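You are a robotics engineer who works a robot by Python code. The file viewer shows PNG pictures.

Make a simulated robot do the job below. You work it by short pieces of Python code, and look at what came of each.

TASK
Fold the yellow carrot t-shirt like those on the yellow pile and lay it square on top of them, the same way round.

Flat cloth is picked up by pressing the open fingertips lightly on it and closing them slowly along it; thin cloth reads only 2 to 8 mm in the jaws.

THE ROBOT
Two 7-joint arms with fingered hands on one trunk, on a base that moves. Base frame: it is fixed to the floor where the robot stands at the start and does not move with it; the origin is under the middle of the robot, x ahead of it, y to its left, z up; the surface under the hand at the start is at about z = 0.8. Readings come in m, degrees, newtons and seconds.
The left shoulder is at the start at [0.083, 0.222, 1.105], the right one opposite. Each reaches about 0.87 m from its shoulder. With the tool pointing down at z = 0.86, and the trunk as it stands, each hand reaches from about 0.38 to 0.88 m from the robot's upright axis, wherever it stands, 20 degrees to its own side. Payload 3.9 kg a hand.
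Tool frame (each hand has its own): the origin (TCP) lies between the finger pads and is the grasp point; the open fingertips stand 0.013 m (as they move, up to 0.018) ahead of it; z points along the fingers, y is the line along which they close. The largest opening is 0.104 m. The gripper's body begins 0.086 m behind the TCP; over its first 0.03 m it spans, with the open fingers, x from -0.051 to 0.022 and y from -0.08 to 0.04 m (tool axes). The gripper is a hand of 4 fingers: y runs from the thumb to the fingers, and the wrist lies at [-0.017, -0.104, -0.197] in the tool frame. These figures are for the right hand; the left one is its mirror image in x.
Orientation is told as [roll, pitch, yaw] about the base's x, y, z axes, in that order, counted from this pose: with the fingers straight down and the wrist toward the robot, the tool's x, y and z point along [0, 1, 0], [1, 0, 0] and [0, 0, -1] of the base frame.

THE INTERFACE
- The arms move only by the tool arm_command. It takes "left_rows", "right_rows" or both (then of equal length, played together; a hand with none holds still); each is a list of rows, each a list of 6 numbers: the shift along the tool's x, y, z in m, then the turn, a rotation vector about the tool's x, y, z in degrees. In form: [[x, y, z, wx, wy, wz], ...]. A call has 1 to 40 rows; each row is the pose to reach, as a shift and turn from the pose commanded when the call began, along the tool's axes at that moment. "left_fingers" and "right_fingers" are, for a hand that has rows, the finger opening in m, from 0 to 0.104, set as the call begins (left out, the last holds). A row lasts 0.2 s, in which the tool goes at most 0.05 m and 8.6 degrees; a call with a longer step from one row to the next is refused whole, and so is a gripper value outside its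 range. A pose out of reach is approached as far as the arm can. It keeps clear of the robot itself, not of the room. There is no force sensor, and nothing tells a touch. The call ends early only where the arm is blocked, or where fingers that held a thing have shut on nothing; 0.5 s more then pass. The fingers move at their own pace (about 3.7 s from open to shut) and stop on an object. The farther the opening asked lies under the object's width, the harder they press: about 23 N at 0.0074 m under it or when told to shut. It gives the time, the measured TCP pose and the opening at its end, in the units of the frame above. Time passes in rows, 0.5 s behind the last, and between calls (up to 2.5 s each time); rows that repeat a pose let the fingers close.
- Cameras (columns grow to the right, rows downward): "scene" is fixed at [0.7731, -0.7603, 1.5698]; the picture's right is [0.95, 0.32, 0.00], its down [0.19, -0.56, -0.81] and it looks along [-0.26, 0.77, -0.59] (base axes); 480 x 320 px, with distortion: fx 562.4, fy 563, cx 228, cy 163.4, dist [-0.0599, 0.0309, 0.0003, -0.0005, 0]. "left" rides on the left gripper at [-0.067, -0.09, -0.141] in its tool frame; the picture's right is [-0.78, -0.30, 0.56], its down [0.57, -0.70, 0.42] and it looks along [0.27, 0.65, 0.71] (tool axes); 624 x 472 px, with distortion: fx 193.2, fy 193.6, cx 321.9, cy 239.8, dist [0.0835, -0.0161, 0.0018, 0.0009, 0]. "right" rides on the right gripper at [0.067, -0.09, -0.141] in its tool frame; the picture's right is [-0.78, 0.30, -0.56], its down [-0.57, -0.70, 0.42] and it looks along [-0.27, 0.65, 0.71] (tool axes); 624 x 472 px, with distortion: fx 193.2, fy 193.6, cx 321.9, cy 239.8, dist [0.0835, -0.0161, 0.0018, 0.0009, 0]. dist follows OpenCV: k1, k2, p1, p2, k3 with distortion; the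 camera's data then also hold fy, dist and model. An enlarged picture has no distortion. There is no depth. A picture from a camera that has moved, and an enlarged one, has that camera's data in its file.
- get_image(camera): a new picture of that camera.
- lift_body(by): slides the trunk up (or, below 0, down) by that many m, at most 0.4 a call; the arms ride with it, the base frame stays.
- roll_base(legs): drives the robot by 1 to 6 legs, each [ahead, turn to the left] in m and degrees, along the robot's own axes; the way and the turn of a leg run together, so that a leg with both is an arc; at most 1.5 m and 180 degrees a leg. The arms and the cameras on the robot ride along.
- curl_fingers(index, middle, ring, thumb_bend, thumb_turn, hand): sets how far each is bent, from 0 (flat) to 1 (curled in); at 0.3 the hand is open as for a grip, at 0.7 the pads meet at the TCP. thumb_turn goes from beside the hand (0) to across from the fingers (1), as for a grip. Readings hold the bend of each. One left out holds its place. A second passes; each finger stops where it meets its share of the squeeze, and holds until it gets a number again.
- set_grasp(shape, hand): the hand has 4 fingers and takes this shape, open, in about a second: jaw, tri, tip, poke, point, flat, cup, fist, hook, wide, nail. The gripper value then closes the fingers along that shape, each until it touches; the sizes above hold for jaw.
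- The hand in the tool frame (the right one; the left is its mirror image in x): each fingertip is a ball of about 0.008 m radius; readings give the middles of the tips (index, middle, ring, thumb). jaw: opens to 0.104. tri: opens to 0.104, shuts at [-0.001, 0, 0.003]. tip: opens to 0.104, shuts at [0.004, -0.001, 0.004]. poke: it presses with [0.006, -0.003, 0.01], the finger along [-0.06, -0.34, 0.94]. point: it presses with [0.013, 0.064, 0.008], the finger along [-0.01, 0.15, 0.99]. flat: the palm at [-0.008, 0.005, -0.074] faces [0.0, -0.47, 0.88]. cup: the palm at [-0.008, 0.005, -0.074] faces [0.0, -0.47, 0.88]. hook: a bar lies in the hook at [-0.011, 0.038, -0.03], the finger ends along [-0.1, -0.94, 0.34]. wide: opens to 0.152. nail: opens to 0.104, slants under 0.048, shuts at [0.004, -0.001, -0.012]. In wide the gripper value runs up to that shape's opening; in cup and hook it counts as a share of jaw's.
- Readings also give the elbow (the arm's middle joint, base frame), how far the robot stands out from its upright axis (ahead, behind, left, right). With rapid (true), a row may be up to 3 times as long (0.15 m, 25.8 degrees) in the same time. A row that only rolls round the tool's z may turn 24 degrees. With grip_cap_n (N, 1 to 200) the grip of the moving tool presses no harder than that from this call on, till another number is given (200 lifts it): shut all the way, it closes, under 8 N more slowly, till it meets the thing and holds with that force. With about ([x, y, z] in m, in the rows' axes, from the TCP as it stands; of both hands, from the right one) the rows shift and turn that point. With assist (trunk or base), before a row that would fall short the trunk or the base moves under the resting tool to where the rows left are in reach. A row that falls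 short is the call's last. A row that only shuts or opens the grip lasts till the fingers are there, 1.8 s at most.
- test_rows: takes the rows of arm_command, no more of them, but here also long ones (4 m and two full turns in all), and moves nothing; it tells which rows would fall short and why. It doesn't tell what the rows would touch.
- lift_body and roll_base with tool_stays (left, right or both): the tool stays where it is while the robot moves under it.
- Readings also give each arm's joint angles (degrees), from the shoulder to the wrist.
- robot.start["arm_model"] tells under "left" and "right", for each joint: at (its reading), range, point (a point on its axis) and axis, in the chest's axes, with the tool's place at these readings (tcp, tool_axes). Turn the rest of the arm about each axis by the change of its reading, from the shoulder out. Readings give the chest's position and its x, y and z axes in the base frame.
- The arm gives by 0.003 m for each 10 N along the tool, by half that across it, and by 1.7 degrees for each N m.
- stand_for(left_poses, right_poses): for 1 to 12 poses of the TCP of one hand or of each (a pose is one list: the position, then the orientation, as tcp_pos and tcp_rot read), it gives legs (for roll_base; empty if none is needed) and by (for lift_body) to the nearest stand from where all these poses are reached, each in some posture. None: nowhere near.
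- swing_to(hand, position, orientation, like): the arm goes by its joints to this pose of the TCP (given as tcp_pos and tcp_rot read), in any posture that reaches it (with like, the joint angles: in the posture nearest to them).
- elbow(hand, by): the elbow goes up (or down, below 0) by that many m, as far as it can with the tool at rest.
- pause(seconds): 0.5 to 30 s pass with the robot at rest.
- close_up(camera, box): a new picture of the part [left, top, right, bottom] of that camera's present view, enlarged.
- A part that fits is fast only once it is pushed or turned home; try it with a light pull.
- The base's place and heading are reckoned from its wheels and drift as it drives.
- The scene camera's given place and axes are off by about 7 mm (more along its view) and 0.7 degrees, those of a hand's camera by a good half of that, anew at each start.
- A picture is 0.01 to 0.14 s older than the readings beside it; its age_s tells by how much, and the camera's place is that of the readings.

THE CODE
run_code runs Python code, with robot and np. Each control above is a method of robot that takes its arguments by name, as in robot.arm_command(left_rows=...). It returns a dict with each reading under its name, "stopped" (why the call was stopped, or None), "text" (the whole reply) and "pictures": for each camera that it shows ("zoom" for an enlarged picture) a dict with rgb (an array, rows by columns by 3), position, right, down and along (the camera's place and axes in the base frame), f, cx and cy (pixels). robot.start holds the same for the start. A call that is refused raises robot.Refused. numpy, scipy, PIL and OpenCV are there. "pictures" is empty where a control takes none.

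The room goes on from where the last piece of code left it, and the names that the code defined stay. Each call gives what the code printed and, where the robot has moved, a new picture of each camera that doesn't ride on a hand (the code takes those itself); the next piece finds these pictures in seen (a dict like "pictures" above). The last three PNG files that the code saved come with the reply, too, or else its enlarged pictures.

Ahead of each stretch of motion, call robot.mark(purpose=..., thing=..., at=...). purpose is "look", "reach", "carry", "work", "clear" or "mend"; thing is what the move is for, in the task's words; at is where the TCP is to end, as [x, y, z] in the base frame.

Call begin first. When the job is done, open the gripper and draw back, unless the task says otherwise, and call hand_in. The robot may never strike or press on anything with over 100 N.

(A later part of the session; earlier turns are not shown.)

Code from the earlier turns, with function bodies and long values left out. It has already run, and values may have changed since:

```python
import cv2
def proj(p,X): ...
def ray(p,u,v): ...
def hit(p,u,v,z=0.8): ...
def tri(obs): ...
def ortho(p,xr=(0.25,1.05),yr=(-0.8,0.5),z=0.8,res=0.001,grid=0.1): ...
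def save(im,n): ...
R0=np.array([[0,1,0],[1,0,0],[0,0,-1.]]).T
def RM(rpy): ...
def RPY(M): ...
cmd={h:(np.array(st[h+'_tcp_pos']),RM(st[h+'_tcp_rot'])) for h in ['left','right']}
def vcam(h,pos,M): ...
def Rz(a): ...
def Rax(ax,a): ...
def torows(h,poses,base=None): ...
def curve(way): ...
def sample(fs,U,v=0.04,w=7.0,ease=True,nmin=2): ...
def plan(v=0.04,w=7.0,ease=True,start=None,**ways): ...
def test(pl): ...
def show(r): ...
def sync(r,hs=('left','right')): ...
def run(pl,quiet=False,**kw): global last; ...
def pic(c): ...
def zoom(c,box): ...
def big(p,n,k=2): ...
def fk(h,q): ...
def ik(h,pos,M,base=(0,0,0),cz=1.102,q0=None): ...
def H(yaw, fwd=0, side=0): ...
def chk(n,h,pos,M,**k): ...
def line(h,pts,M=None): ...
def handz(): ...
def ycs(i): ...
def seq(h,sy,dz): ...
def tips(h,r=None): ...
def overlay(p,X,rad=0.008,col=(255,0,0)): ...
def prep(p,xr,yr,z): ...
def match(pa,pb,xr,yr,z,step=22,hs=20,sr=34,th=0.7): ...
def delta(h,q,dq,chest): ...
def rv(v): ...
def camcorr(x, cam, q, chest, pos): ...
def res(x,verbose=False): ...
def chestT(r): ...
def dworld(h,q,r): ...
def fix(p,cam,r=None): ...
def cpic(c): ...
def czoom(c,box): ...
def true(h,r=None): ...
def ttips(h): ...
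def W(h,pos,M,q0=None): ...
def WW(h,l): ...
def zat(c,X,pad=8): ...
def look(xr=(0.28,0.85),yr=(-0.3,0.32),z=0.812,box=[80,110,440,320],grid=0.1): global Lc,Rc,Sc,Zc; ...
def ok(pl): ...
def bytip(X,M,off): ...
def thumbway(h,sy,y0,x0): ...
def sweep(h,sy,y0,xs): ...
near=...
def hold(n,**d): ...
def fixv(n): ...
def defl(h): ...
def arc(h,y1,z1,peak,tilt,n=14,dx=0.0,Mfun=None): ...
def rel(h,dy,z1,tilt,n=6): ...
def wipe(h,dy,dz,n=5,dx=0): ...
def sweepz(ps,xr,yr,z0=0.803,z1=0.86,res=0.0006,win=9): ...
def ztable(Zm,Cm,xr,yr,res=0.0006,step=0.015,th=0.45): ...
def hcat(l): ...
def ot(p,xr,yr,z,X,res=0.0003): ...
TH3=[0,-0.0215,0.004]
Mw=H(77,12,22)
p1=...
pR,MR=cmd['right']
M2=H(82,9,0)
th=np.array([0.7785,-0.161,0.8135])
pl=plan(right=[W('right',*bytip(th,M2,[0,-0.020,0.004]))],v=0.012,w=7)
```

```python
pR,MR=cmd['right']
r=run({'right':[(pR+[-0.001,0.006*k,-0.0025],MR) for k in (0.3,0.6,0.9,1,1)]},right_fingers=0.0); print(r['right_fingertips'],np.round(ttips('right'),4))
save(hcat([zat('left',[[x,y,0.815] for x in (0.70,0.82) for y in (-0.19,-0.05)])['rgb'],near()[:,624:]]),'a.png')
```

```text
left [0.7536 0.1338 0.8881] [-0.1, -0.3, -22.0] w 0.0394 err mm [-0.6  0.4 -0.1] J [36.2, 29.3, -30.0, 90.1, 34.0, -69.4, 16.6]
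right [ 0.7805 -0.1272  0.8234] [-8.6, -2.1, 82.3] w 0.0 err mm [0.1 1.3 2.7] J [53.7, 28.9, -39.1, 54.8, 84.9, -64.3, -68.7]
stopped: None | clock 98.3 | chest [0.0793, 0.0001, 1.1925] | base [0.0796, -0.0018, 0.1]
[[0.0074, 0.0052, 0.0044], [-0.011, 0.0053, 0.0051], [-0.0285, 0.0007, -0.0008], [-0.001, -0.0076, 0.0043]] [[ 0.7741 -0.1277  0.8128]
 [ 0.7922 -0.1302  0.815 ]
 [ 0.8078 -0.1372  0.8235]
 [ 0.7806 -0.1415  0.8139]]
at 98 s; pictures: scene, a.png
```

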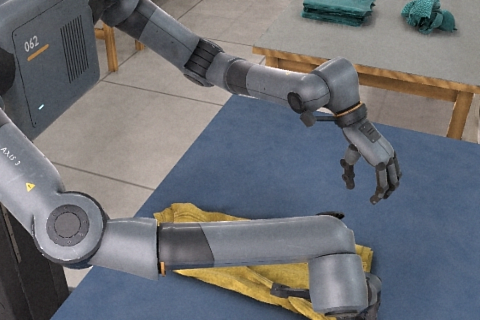

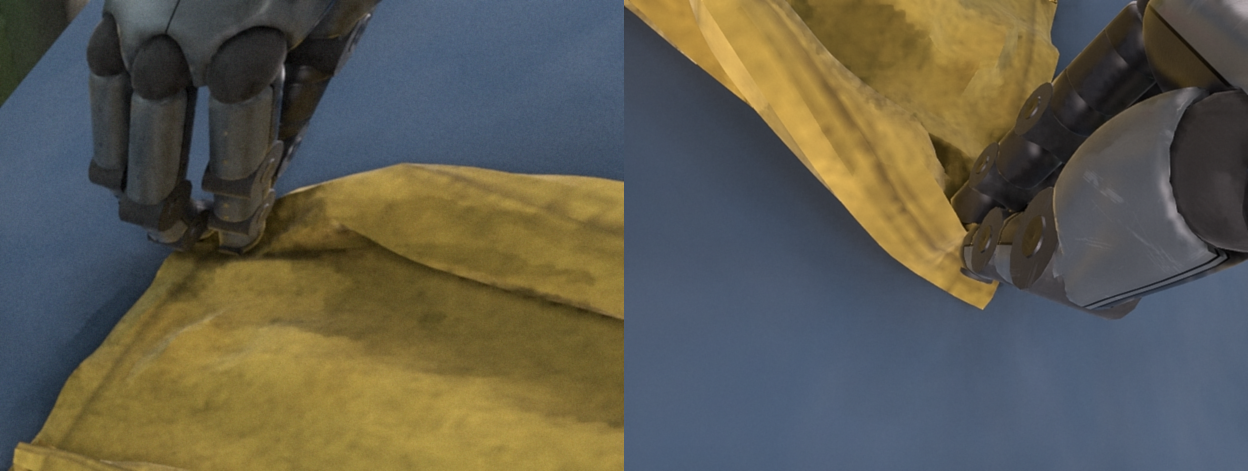

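```python
pl={'right':arc('right',-0.052,0.838,0.032,-24,n=10,dx=0.0)}
if ok(pl):
    r=run(pl); print(r['right_fingertips']); look(xr=(0.5,0.85),box=[200,170,400,320],yr=(-0.22,0.12),grid=0.05)
    save(hcat([zat('left',[[x,y,0.815] for x in (0.68,0.82) for y in (-0.15,0.05)])['rgb'],near(0.065)[:,624:]]),'a.png')
```

```text
10 rows ok
left [0.755  0.1338 0.8877] [-0.2, -0.3, -22.0] w 0.0394 err mm [ 0.8  0.4 -0.5] J [36.2, 29.3, -30.0, 90.1, 34.0, -69.4, 16.6]
right [ 0.7801 -0.0467  0.8412] [-11.9, 21.9, 81.6] w 0.0 err mm [ 0.5  0.6 -0.9] J [66.4, 17.4, -57.4, 51.1, 66.9, -68.1, -46.5]
stopped: None | clock 100.9 | chest [0.0805, 0.0002, 1.1925] | base [0.0796, -0.0018, 0.1]
[[0.0074, 0.0052, 0.0044], [-0.011, 0.0053, 0.0051], [-0.0295, -0.0005, -0.0002], [-0.0025, -0.0061, 0.0029]]
left true [0.756  0.1355 0.8896]
right true [ 0.7805 -0.0512  0.8372]
at 101 s; pictures: scene, b.png, c.png, a.png
```

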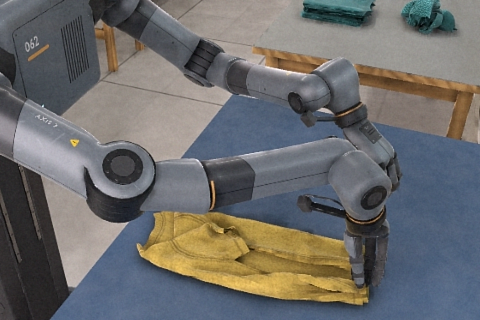

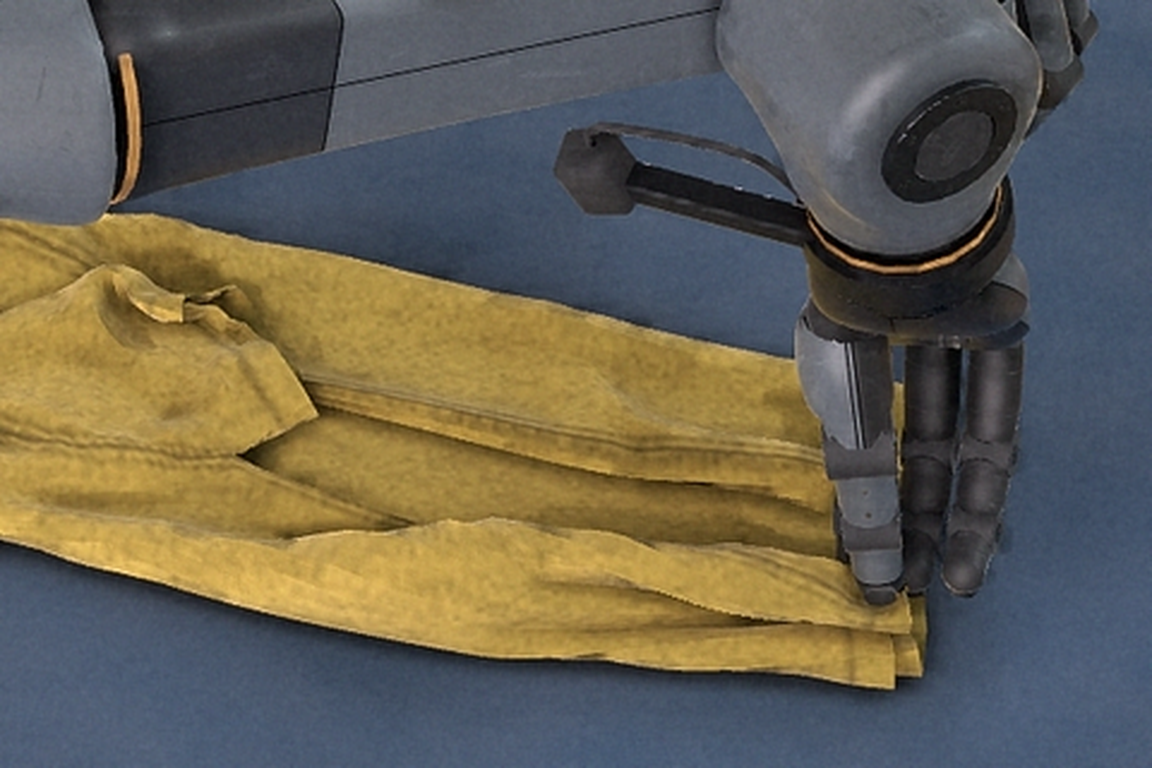

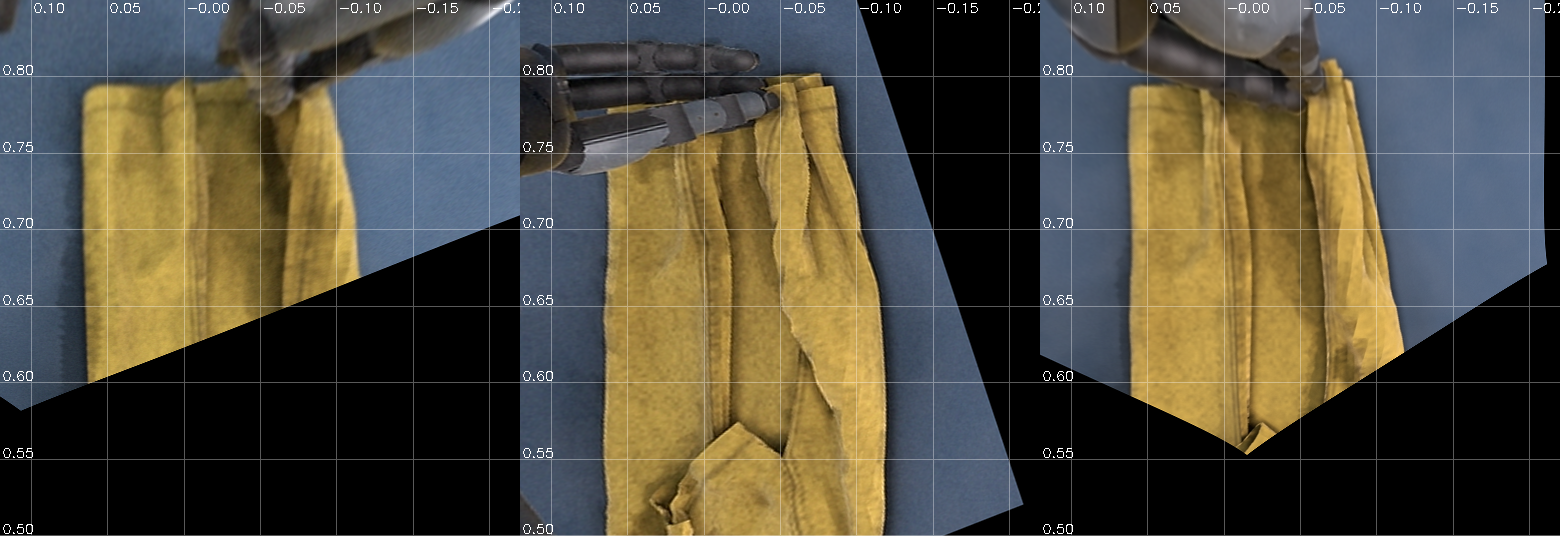

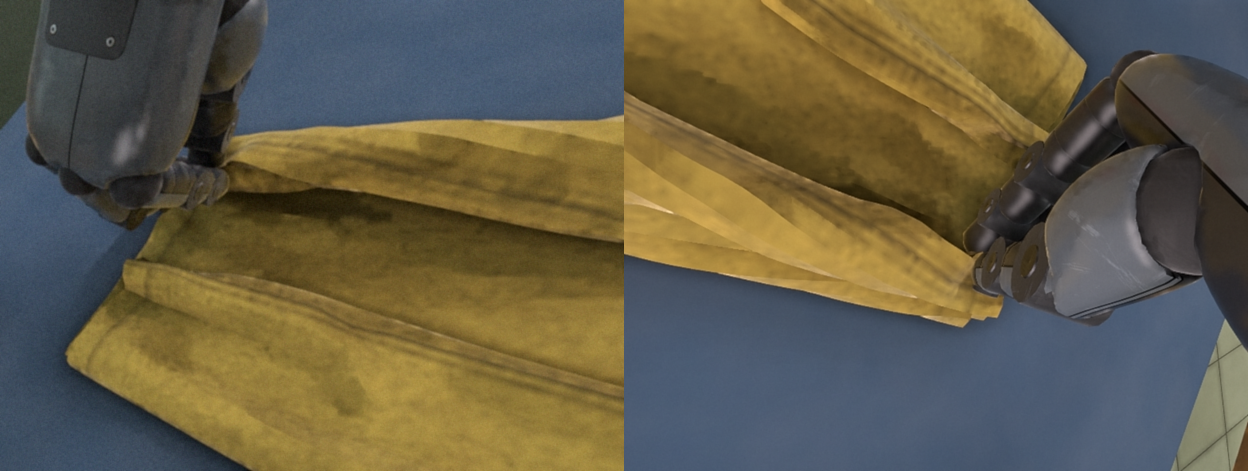

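```python
p0=true('right')[0]
p1={'right':rel('right',0.012,0.842,14,n=4)}
p2=plan(start={'right':p1['right'][-1]},right=WW('right',[([0.772,-0.045,0.868],H(82,9,-3)),([0.725,-0.14,0.868],H(86,3,0))]),v=0.03)
pl={'right':p1['right']+p2['right']}
if ok(pl):
    r=run(pl,right_fingers=0.035); look(xr=(0.33,0.85),box=[120,170,400,320],yr=(-0.22,0.14),grid=0.05)
    X=[[x,y,0.815] for x in (0.60,0.82) for y in (-0.13,0.05)]
    zl,zr=zat('left',X),zat('right',X); save(hcat([zl['rgb'],zr['rgb']]),'a.png')
```

```text
11 rows ok
left [0.7549 0.1336 0.8878] [-0.2, -0.3, -22.0] w 0.0394 err mm [ 0.7  0.2 -0.4] J [36.1, 29.3, -30.0, 90.1, 34.0, -69.3, 16.5]
right [ 0.7248 -0.1333  0.8719] [-2.4, -1.0, 86.2] w 0.0346 err mm [ 0.3  0.3 -0.4] J [49.7, 38.6, -38.4, 74.1, 88.7, -73.6, -58.4]
stopped: None | clock 103.6 | chest [0.0804, -0.0002, 1.1929] | base [0.0796, -0.0018, 0.1]
left true [0.7559 0.1353 0.8897]
right true [ 0.7254 -0.1397  0.8676]
at 104 s; pictures: scene, b.png, c.png, a.png
```

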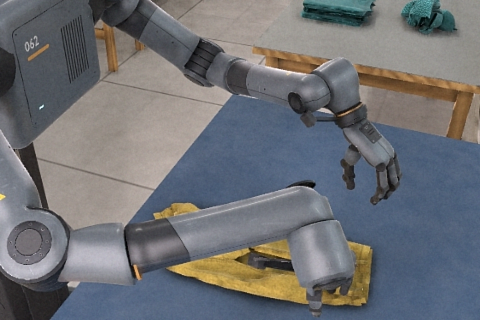

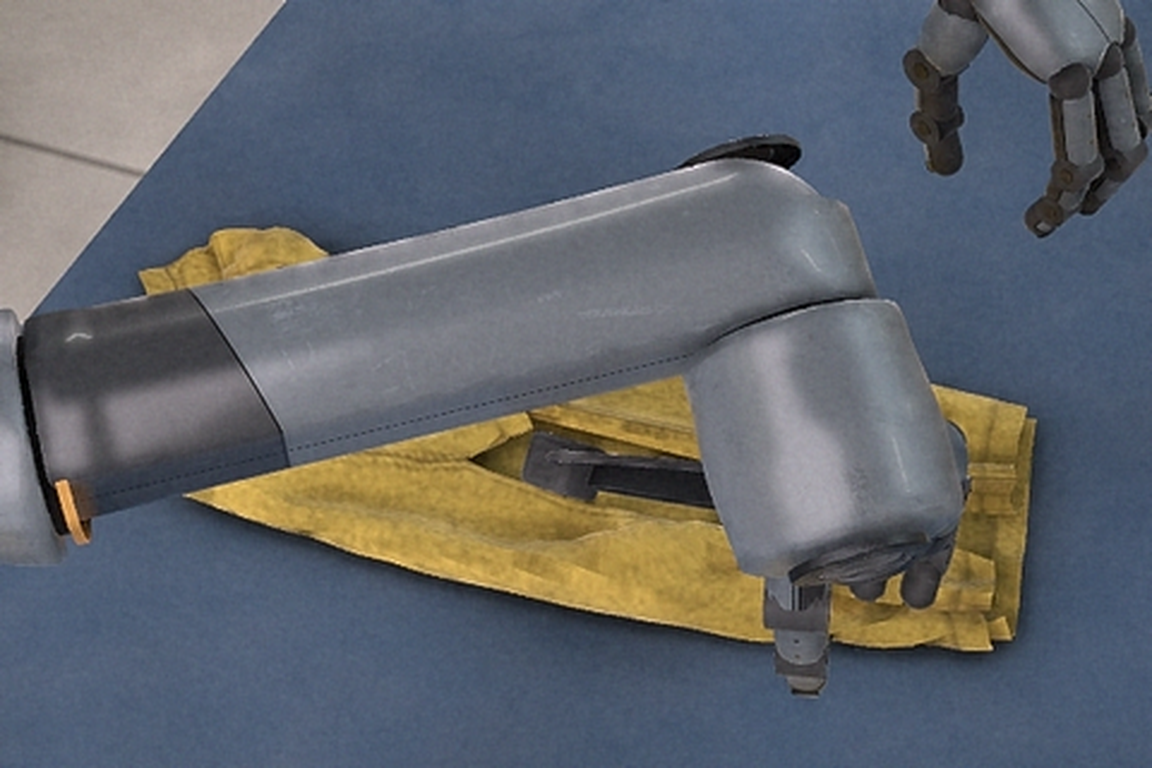

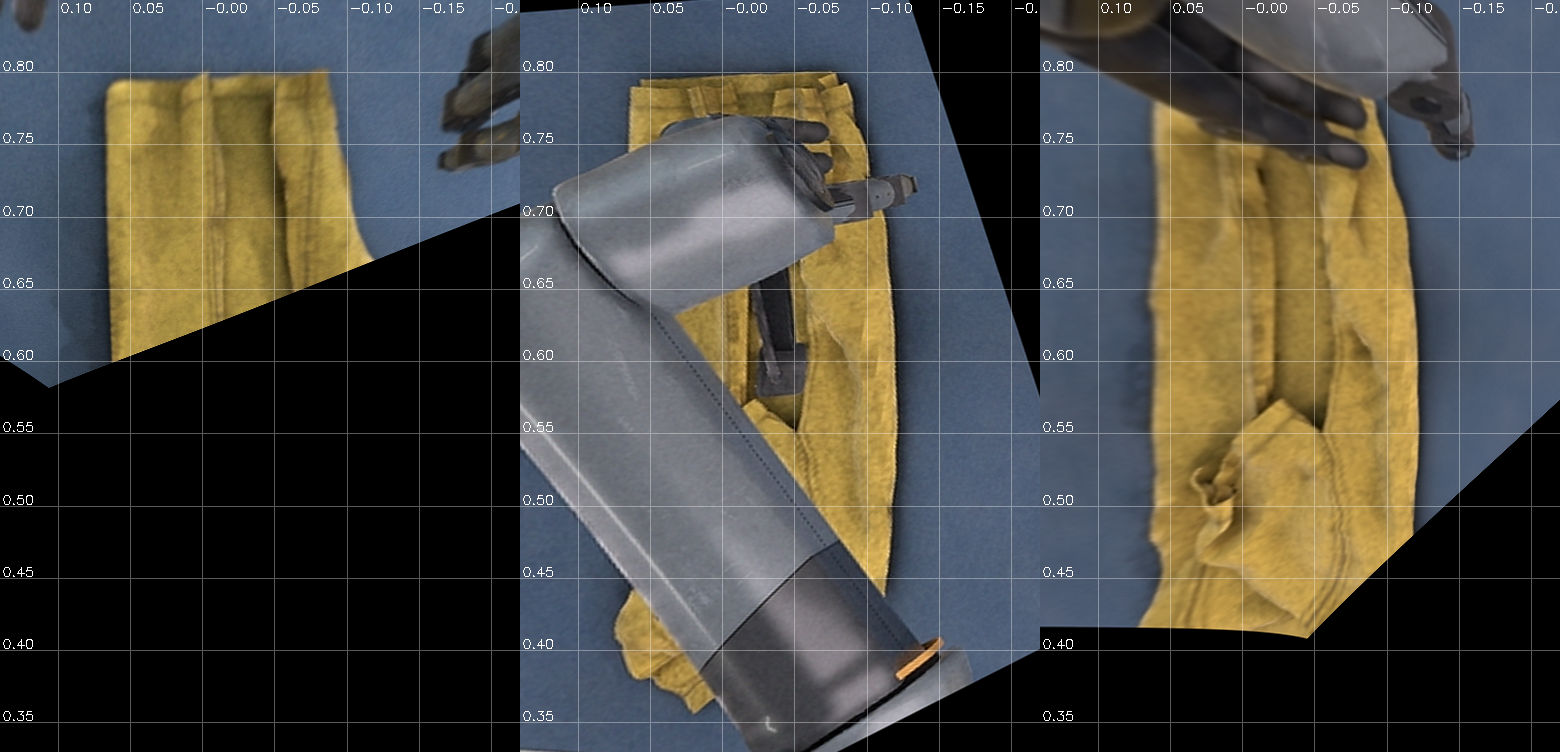

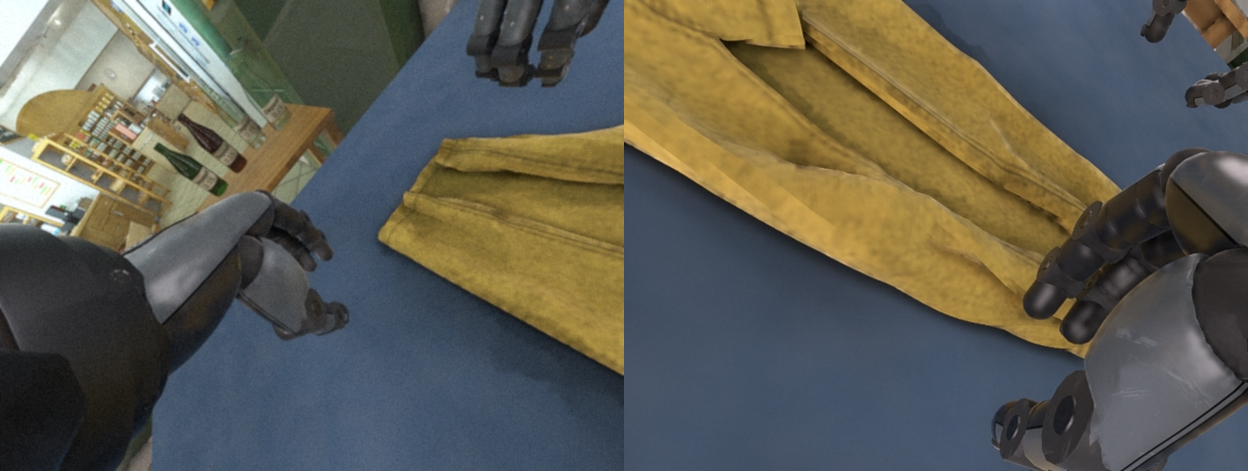

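```python
Mw=H(88,0,-8)
p1=plan(right=WW('right',[([0.655,-0.158,0.852],Mw),([0.642,-0.153,0.8365],Mw)]),v=0.028)
p2=plan(start={'right':p1['right'][-1]},right=WW('right',[([0.645,-0.075,0.8365],Mw)]),v=0.016)
p3=plan(start={'right':p2['right'][-1]},right=WW('right',[([0.66,-0.068,0.862],Mw),([0.745,-0.125,0.865],H(84,8,-8))]),v=0.03)
pl={'right':p1['right']+p2['right']+p3['right']}
if ok(pl):
    robot.mark(purpose='mend',thing='right flap of the t-shirt: stroke it flat',at=[0.645,-0.075,0.8365])
    r=run(pl); look(xr=(0.33,0.85),box=[120,170,400,320],yr=(-0.22,0.14),grid=0.05)
    X=[[x,y,0.815] for x in (0.60,0.82) for y in (-0.13,0.05)]
    zl,zr=zat('left',[[x,y,0.815] for x in (0.70,0.82) for y in (-0.12,0.08)]),zat('right',X); save(hcat([zl['rgb'],zr['rgb']]),'a.png')
```

```text
20 rows ok
left [0.755  0.1337 0.8877] [-0.1, -0.3, -22.0] w 0.0394 err mm [ 0.8  0.3 -0.5] J [36.2, 29.3, -30.0, 90.2, 34.0, -69.5, 16.6]
right [ 0.7445 -0.1189  0.8678] [-7.8, 6.6, 84.2] w 0.0346 err mm [ 0.3  0.1 -0.8] J [52.8, 36.5, -44.0, 74.9, 79.0, -70.1, -52.4]
stopped: None | clock 108.0 | chest [0.0805, 0.0001, 1.1914] | base [0.0796, -0.0018, 0.1]
left true [0.756  0.1354 0.8896]
right true [ 0.7454 -0.1249  0.8643]
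at 108 s; pictures: scene, b.png, c.png, a.png
```

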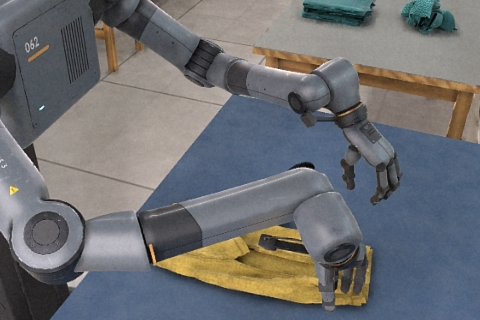

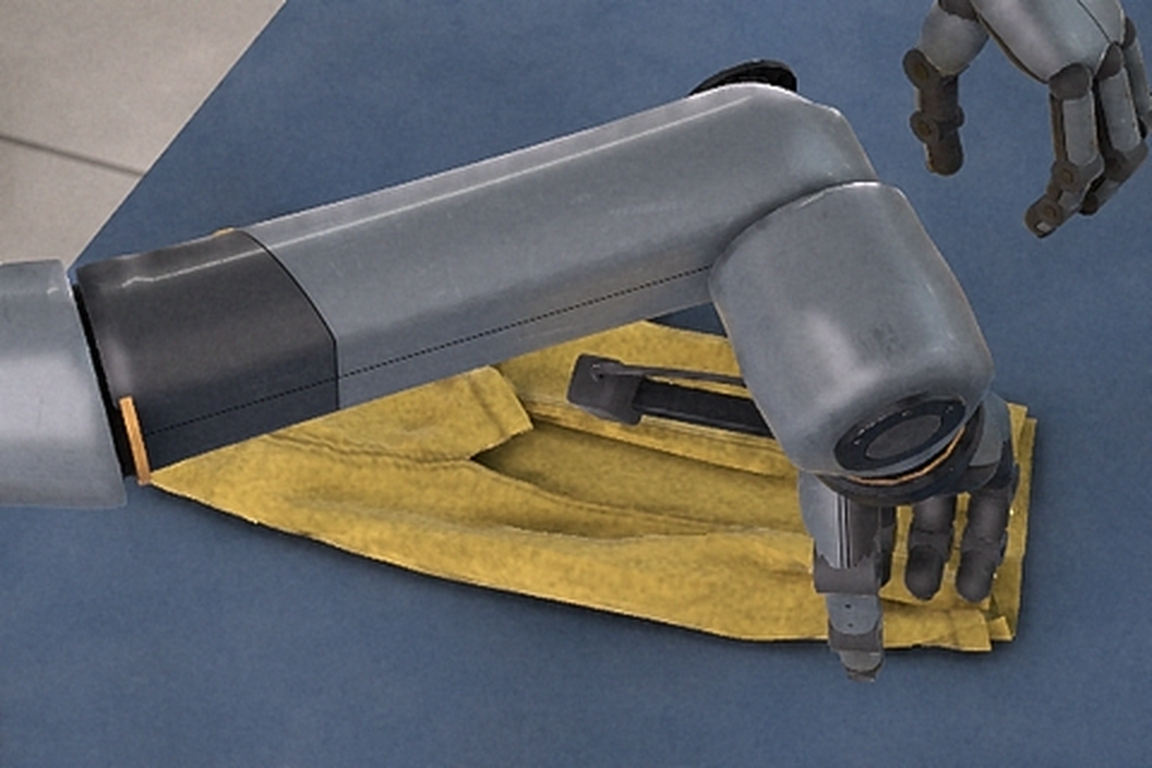

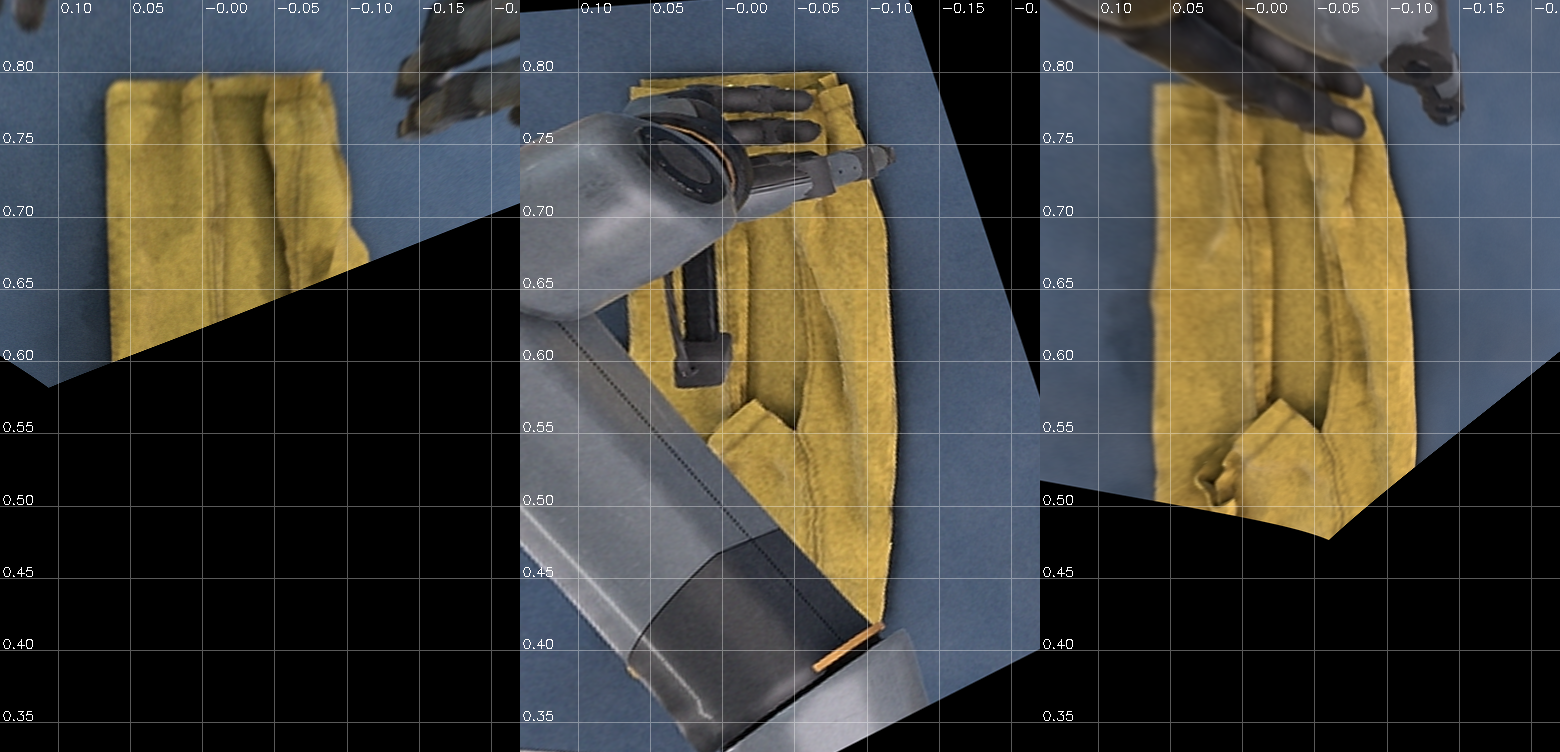

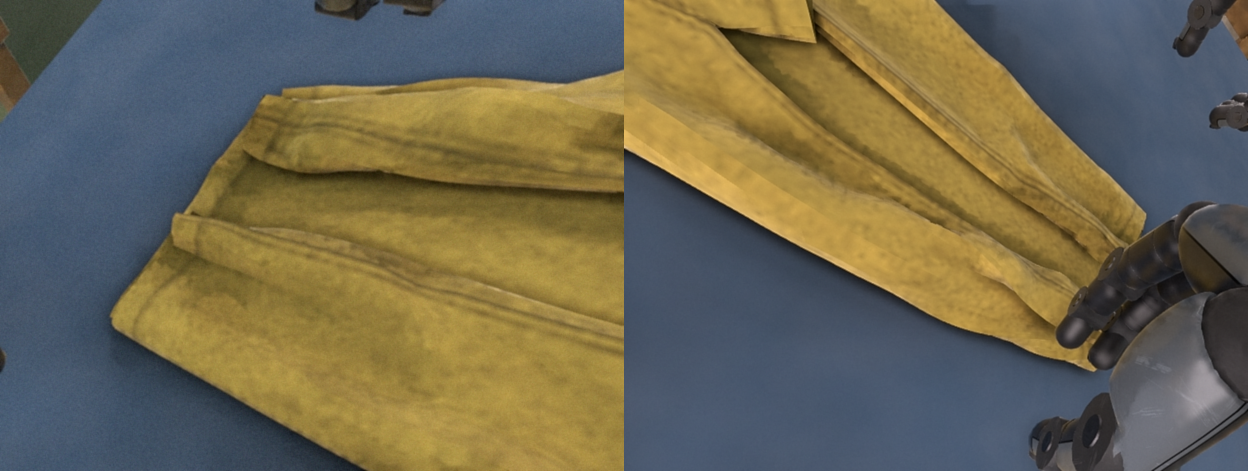

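```python
def G(yaw,fwd): return Rz(yaw)@Rax([0,1,0],-fwd)@R0   # pitch in the hand's own plane, then yaw
for bx in (-0.14,-0.2):
    for x in (0.24,0.295): chk(f'clamp {bx} {x}','left',[x,0.06,0.80],G(-12,78),base=(bx,0,0),cz=1.192)
pl=plan(left=WW('left',[([0.773,0.043,0.852],G(-20,-5))]),right=WW('right',[([0.775,-0.067,0.852],G(20,-5))]),v=0.03)
p2=plan(start={h:q[-1] for h,q in pl.items()},left=WW('left',[([0.773,0.043,0.82],G(-20,-5))]),right=WW('right',[([0.775,-0.067,0.82],G(20,-5))]),v=0.03)
if ok({h:pl[h]+p2[h] for h in pl}):
    robot.mark(purpose='reach',thing='hem end of the t-shirt',at=[0.775,-0.067,0.82])
    r=run(pl,left_fingers=0.037,right_fingers=0.037)
    X=[[x,y,0.815] for x in (0.71,0.83) for y in (-0.11,0.085)]
    zl,zr=zat('left',X),zat('right',X); save(hcat([zl['rgb'],zr['rgb']]),'a.png')
    save(hcat([ot(zl,(0.70,0.83),(-0.11,0.09),0.815,ttips('left')),ot(zr,(0.70,0.83),(-0.11,0.09),0.815,ttips('right'))]),'b.png')
```

```text
clamp -0.14 0.24      left   err   0.2 q [   2   38  -71   85 -116  -81  142] elb [-0.05  0.38  0.95] wr [0.03 0.12 0.74]
clamp -0.14 0.295     left   err   0.1 q [   8   37  -70   81 -112  -78  145] elb [-0.02  0.37  0.95] wr [0.09 0.12 0.74]
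clamp -0.2 0.24       left   err   0.1 q [  10   37  -73   80 -109  -80  144] elb [-0.07  0.37  0.95] wr [0.03 0.12 0.74]
clamp -0.2 0.295      left   err   0.1 q [  17   35  -74   74 -105  -78  147] elb [-0.03  0.36  0.95] wr [0.09 0.12 0.74]
15 rows ok
left [0.773  0.0413 0.8489] [-0.1, 4.7, -20.1] w 0.0372 err mm [ 1.1  0.4 -1.3] J [46.2, 16.4, -38.1, 71.5, 28.9, -67.9, 23.2]
right [ 0.775  -0.0603  0.8544] [0.9, 5.1, 20.3] w 0.0355 err mm [ 0.5  0.2 -0.5] J [50.2, 25.6, -47.2, 74.3, 39.5, -64.2, 27.9]
stopped: None | clock 110.8 | chest [0.0806, 0.0001, 1.1919] | base [0.0796, -0.0018, 0.1]
at 111 s; pictures: scene, a.png, b.png
```

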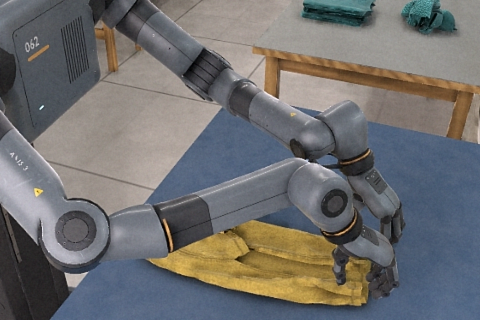

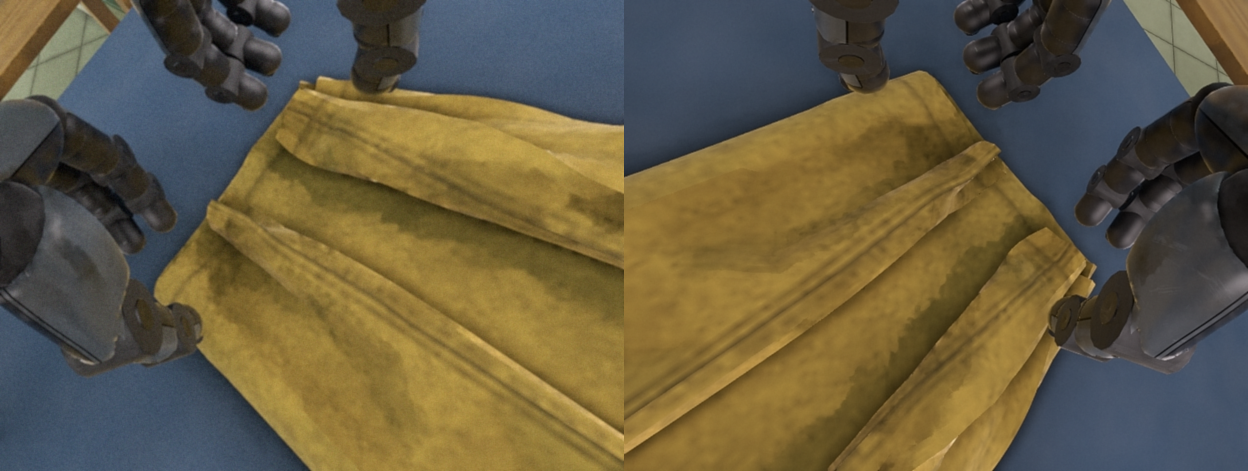

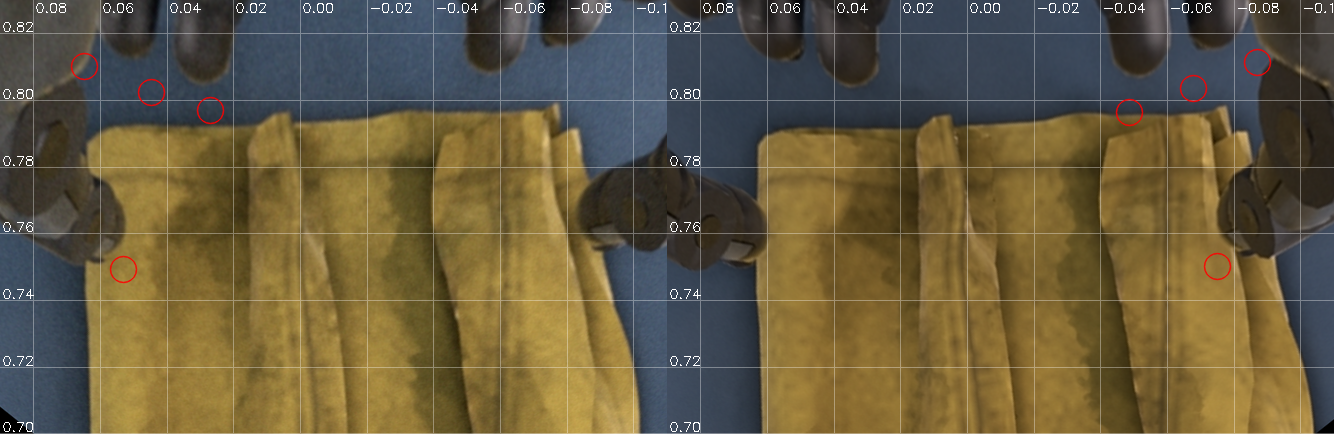

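```python
pl=plan(left=WW('left',[([0.767,0.040,0.8195],G(-21,-5))]),right=WW('right',[([0.770,-0.065,0.8175],G(21,-5))]),v=0.013)
if ok(pl):
    r=run(pl); print(np.round(ttips('left'),4),np.round(ttips('right'),4),sep='\n'); save(near(),'a.png')
```

```text
5 rows ok
left [0.7665 0.0375 0.821 ] [-0.1, 4.2, -21.0] w 0.0372 err mm [ 0.8 -0.3  3.2] J [44.1, 15.4, -39.4, 69.8, 27.6, -64.0, 22.8]
right [ 0.7702 -0.058   0.8227] [0.8, 4.8, 21.4] w 0.0365 err mm [0.4 1.5 2.6] J [48.2, 24.3, -48.6, 71.8, 38.2, -60.1, 26.6]
stopped: None | clock 112.2 | chest [0.0793, 0.0002, 1.1921] | base [0.0796, -0.0018, 0.1]
[[0.7895 0.022  0.8165]
 [0.7958 0.0404 0.8167]
 [0.8042 0.0604 0.8198]
 [0.7428 0.0495 0.8222]]
[[ 0.7908 -0.046   0.8139]
 [ 0.7984 -0.0649  0.8139]
 [ 0.8066 -0.0841  0.819 ]
 [ 0.7452 -0.0734  0.8184]]
at 113 s; pictures: scene, a.png
```

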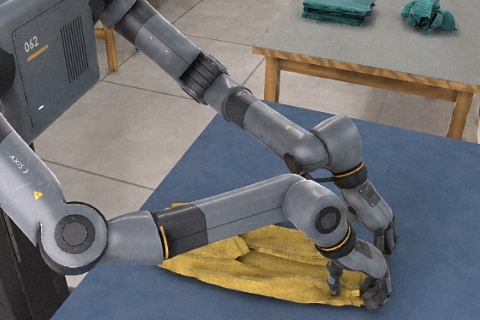

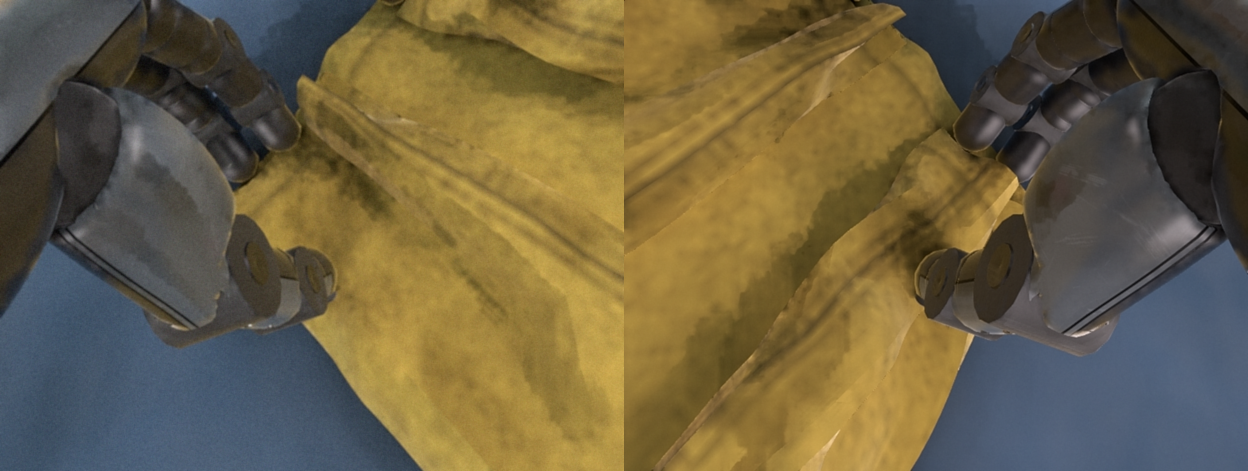

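```python
def closeat(h,d,n=7,dz=0.0):
    p,M=cmd[h]; v=M[:,1].copy(); v[2]=0; v/=np.linalg.norm(v)
    return [(p+v*d*min(1,(i+1.2)/6.0)+[0,0,dz],M) for i in range(n)]
r=run({'left':closeat('left',-0.014,dz=0.0005),'right':closeat('right',-0.014)},left_fingers=0.0,right_fingers=0.0)
print(r['left_fingertips'],r['right_fingertips']); print(np.round(ttips('left'),4),np.round(ttips('right'),4),sep='\n'); save(near(),'a.png')
```

```text
left [0.7534 0.0413 0.8209] [-0.2, 4.3, -21.0] w 0.0 err mm [ 0.7 -1.6  2.6] J [41.5, 16.8, -39.2, 74.4, 26.7, -65.6, 23.5]
right [ 0.7575 -0.0622  0.8231] [0.9, 4.9, 21.5] w 0.0 err mm [0.7 2.4 3. ] J [46.5, 26.7, -49.2, 76.4, 38.0, -61.0, 28.4]
stopped: None | clock 114.6 | chest [0.0795, 0.0001, 1.1922] | base [0.0796, -0.0018, 0.1]
[[-0.0069, 0.0051, 0.0048], [0.0109, 0.0065, 0.0061], [0.0287, 0.0008, 0.0008], [0.0002, -0.0128, 0.0053]] [[0.008, 0.0118, 0.0053], [-0.0112, 0.0077, 0.0068], [-0.0306, 0.0026, 0.0008], [0.0002, -0.0136, 0.0043]]
[[0.7568 0.0353 0.8174]
 [0.7643 0.0515 0.816 ]
 [0.7657 0.07   0.8217]
 [0.7426 0.0483 0.8183]]
[[ 0.7656 -0.0561  0.8146]
 [ 0.7686 -0.0755  0.8134]
 [ 0.7714 -0.0953  0.8197]
 [ 0.7449 -0.0725  0.8176]]
at 115 s; pictures: scene, a.png
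```

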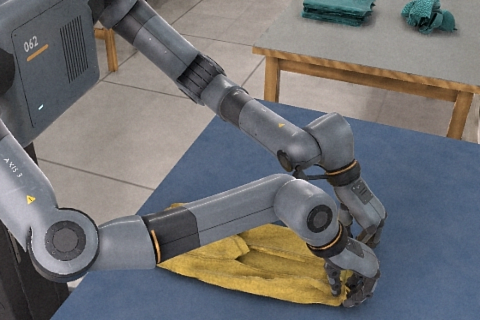

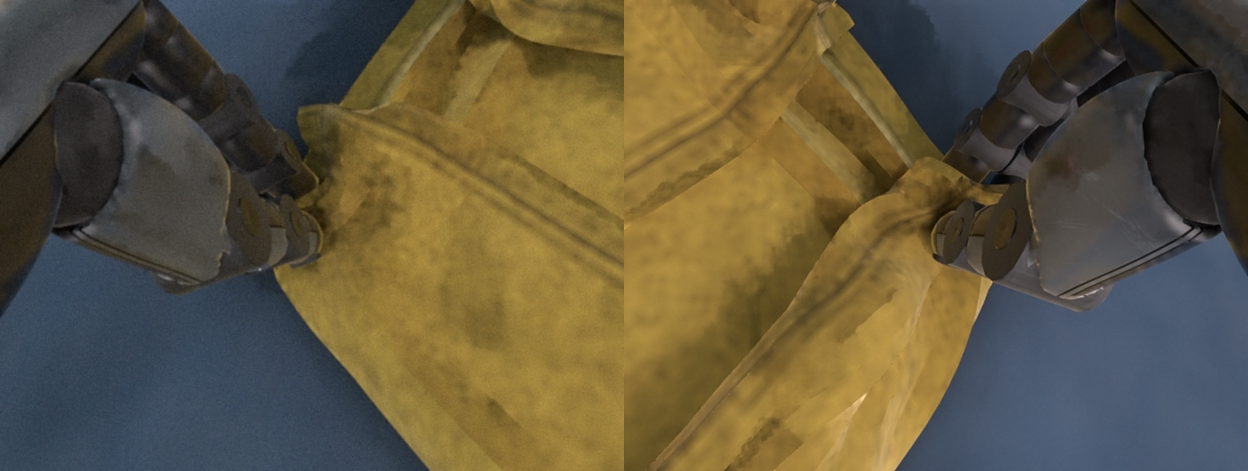

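```python
yl,yr_=0.042,-0.069
pl=plan(left=WW('left',[([0.733,yl-0.001,0.882],G(-21,-3)),([0.672,yl-0.005,0.945],G(-21,4))]),right=WW('right',[([0.736,yr_-0.001,0.880],G(21,-3)),([0.675,yr_-0.005,0.943],G(21,4))]),v=0.022)
if ok(pl):
    robot.mark(purpose='work',thing='yellow carrot t-shirt: fold it in half',at=[0.43,-0.085,0.845])
    r=run(pl); look(xr=(0.28,0.8),box=[120,130,400,320],yr=(-0.22,0.14),grid=0.05)
```

```text
9 rows ok
left [0.6717 0.0352 0.9437] [-0.4, -4.1, -20.8] w 0.0 err mm [ 0.6 -0.3 -0.6] J [32.1, 24.0, -35.7, 110.6, 20.5, -81.6, 32.3]
right [ 0.6743 -0.0683  0.9426] [0.7, -3.3, 21.4] w 0.0 err mm [ 0.8  0.  -0.6] J [36.8, 39.8, -41.6, 113.5, 32.2, -74.3, 39.4]
stopped: None | clock 117.5 | chest [0.0804, 0.0, 1.1927] | base [0.0796, -0.0018, 0.1]
left true [0.6727 0.0367 0.9445]
right true [ 0.6759 -0.0738  0.9425]
at 118 s; pictures: scene, a.png, b.png, c.png
```

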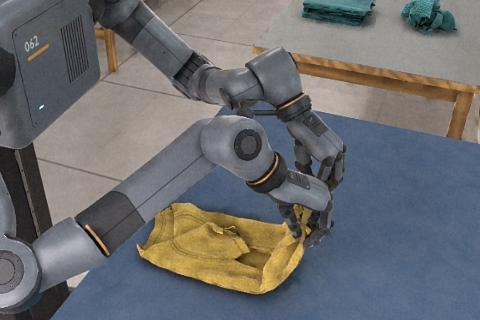

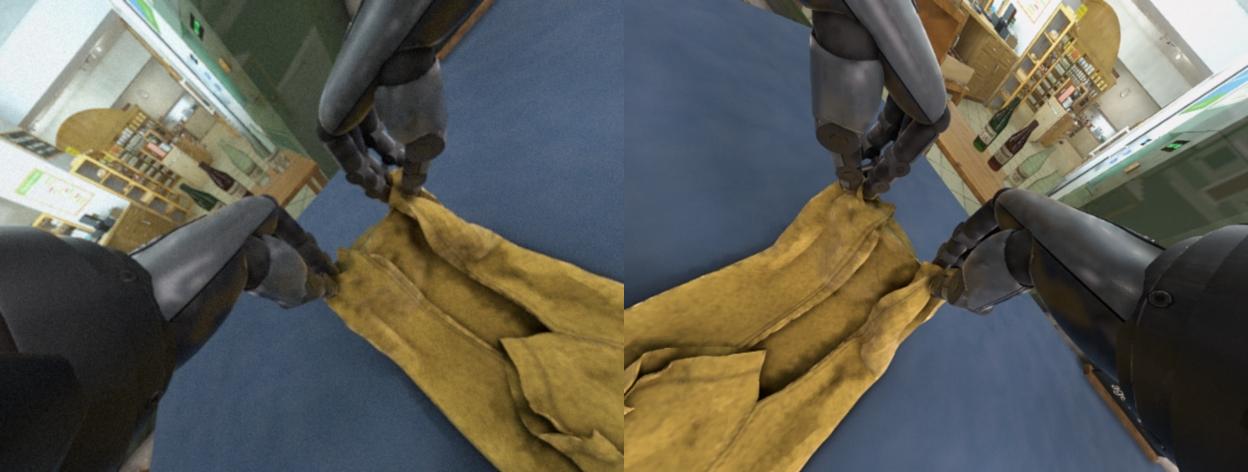

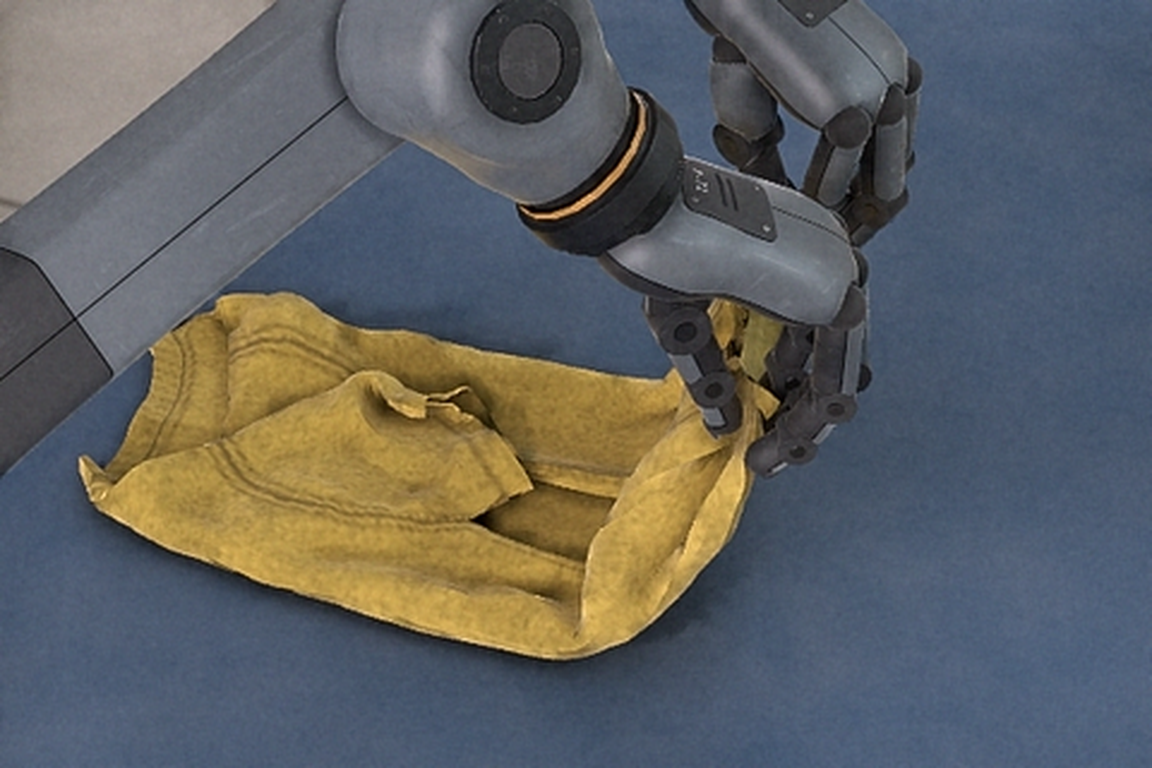

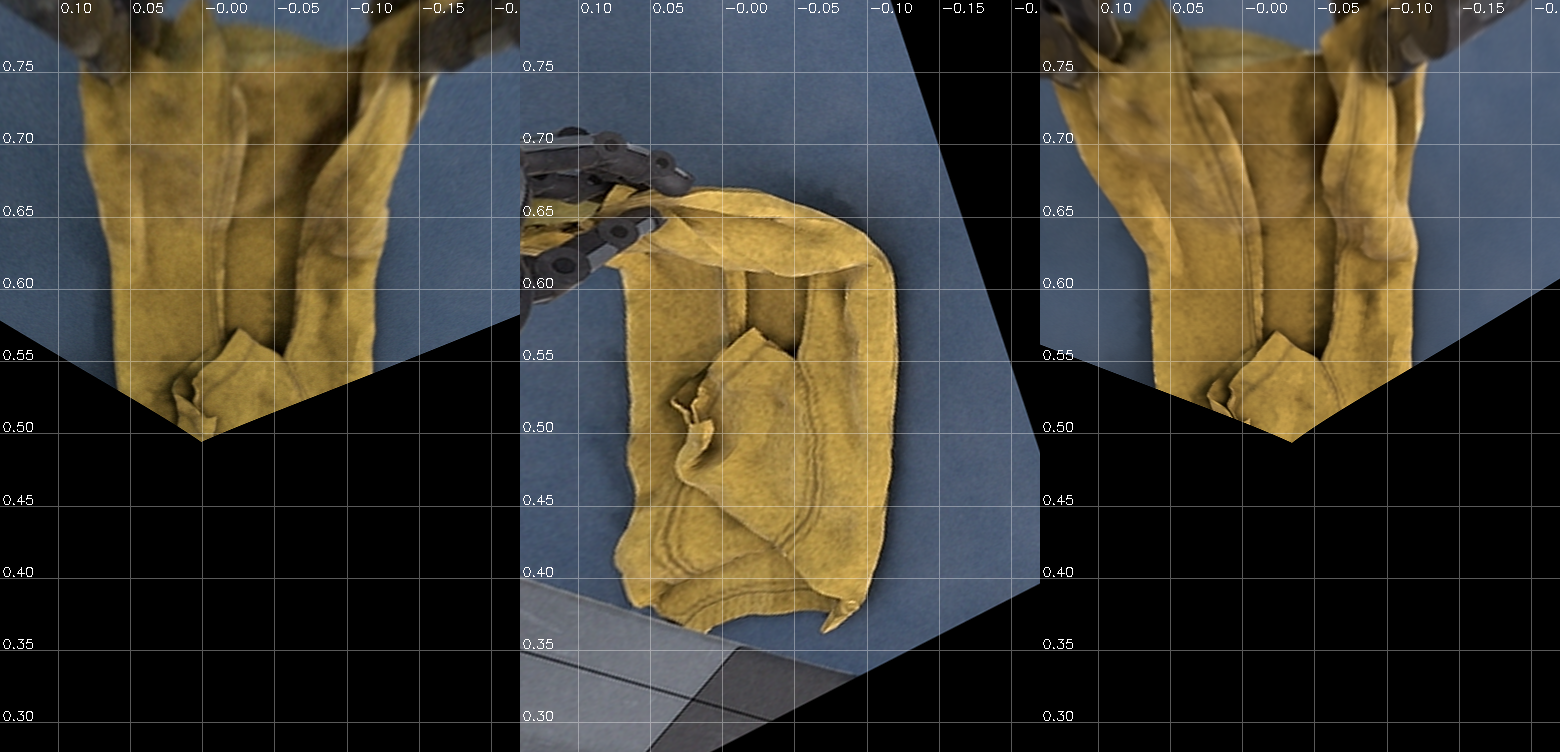

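```python
r=robot.roll_base(legs=[[-0.16,0]]); last=r; sync(r); show(r)
look(xr=(0.28,0.7),box=[120,130,400,320],yr=(-0.2,0.14),grid=0.05)
```

```text
left [0.5135 0.0352 0.9452] [-0.2, -4.3, -21.0] w 0.0 err mm [0. 0. 0.] J [32.1, 24.1, -35.8, 110.7, 20.4, -81.6, 32.2]
right [ 0.5162 -0.0689  0.9437] [0.7, -3.4, 21.3] w 0.0 err mm [0. 0. 0.] J [36.7, 39.8, -41.6, 113.6, 32.3, -74.4, 39.4]
stopped: None | clock 122.4 | chest [-0.0776, 0.0005, 1.1928] | base [-0.0726, 0.0004, -0.1]
left true [0.5145 0.0367 0.946 ]
right true [ 0.5178 -0.0744  0.9436]
at 123 s; pictures: scene, a.png, b.png, c.png
```

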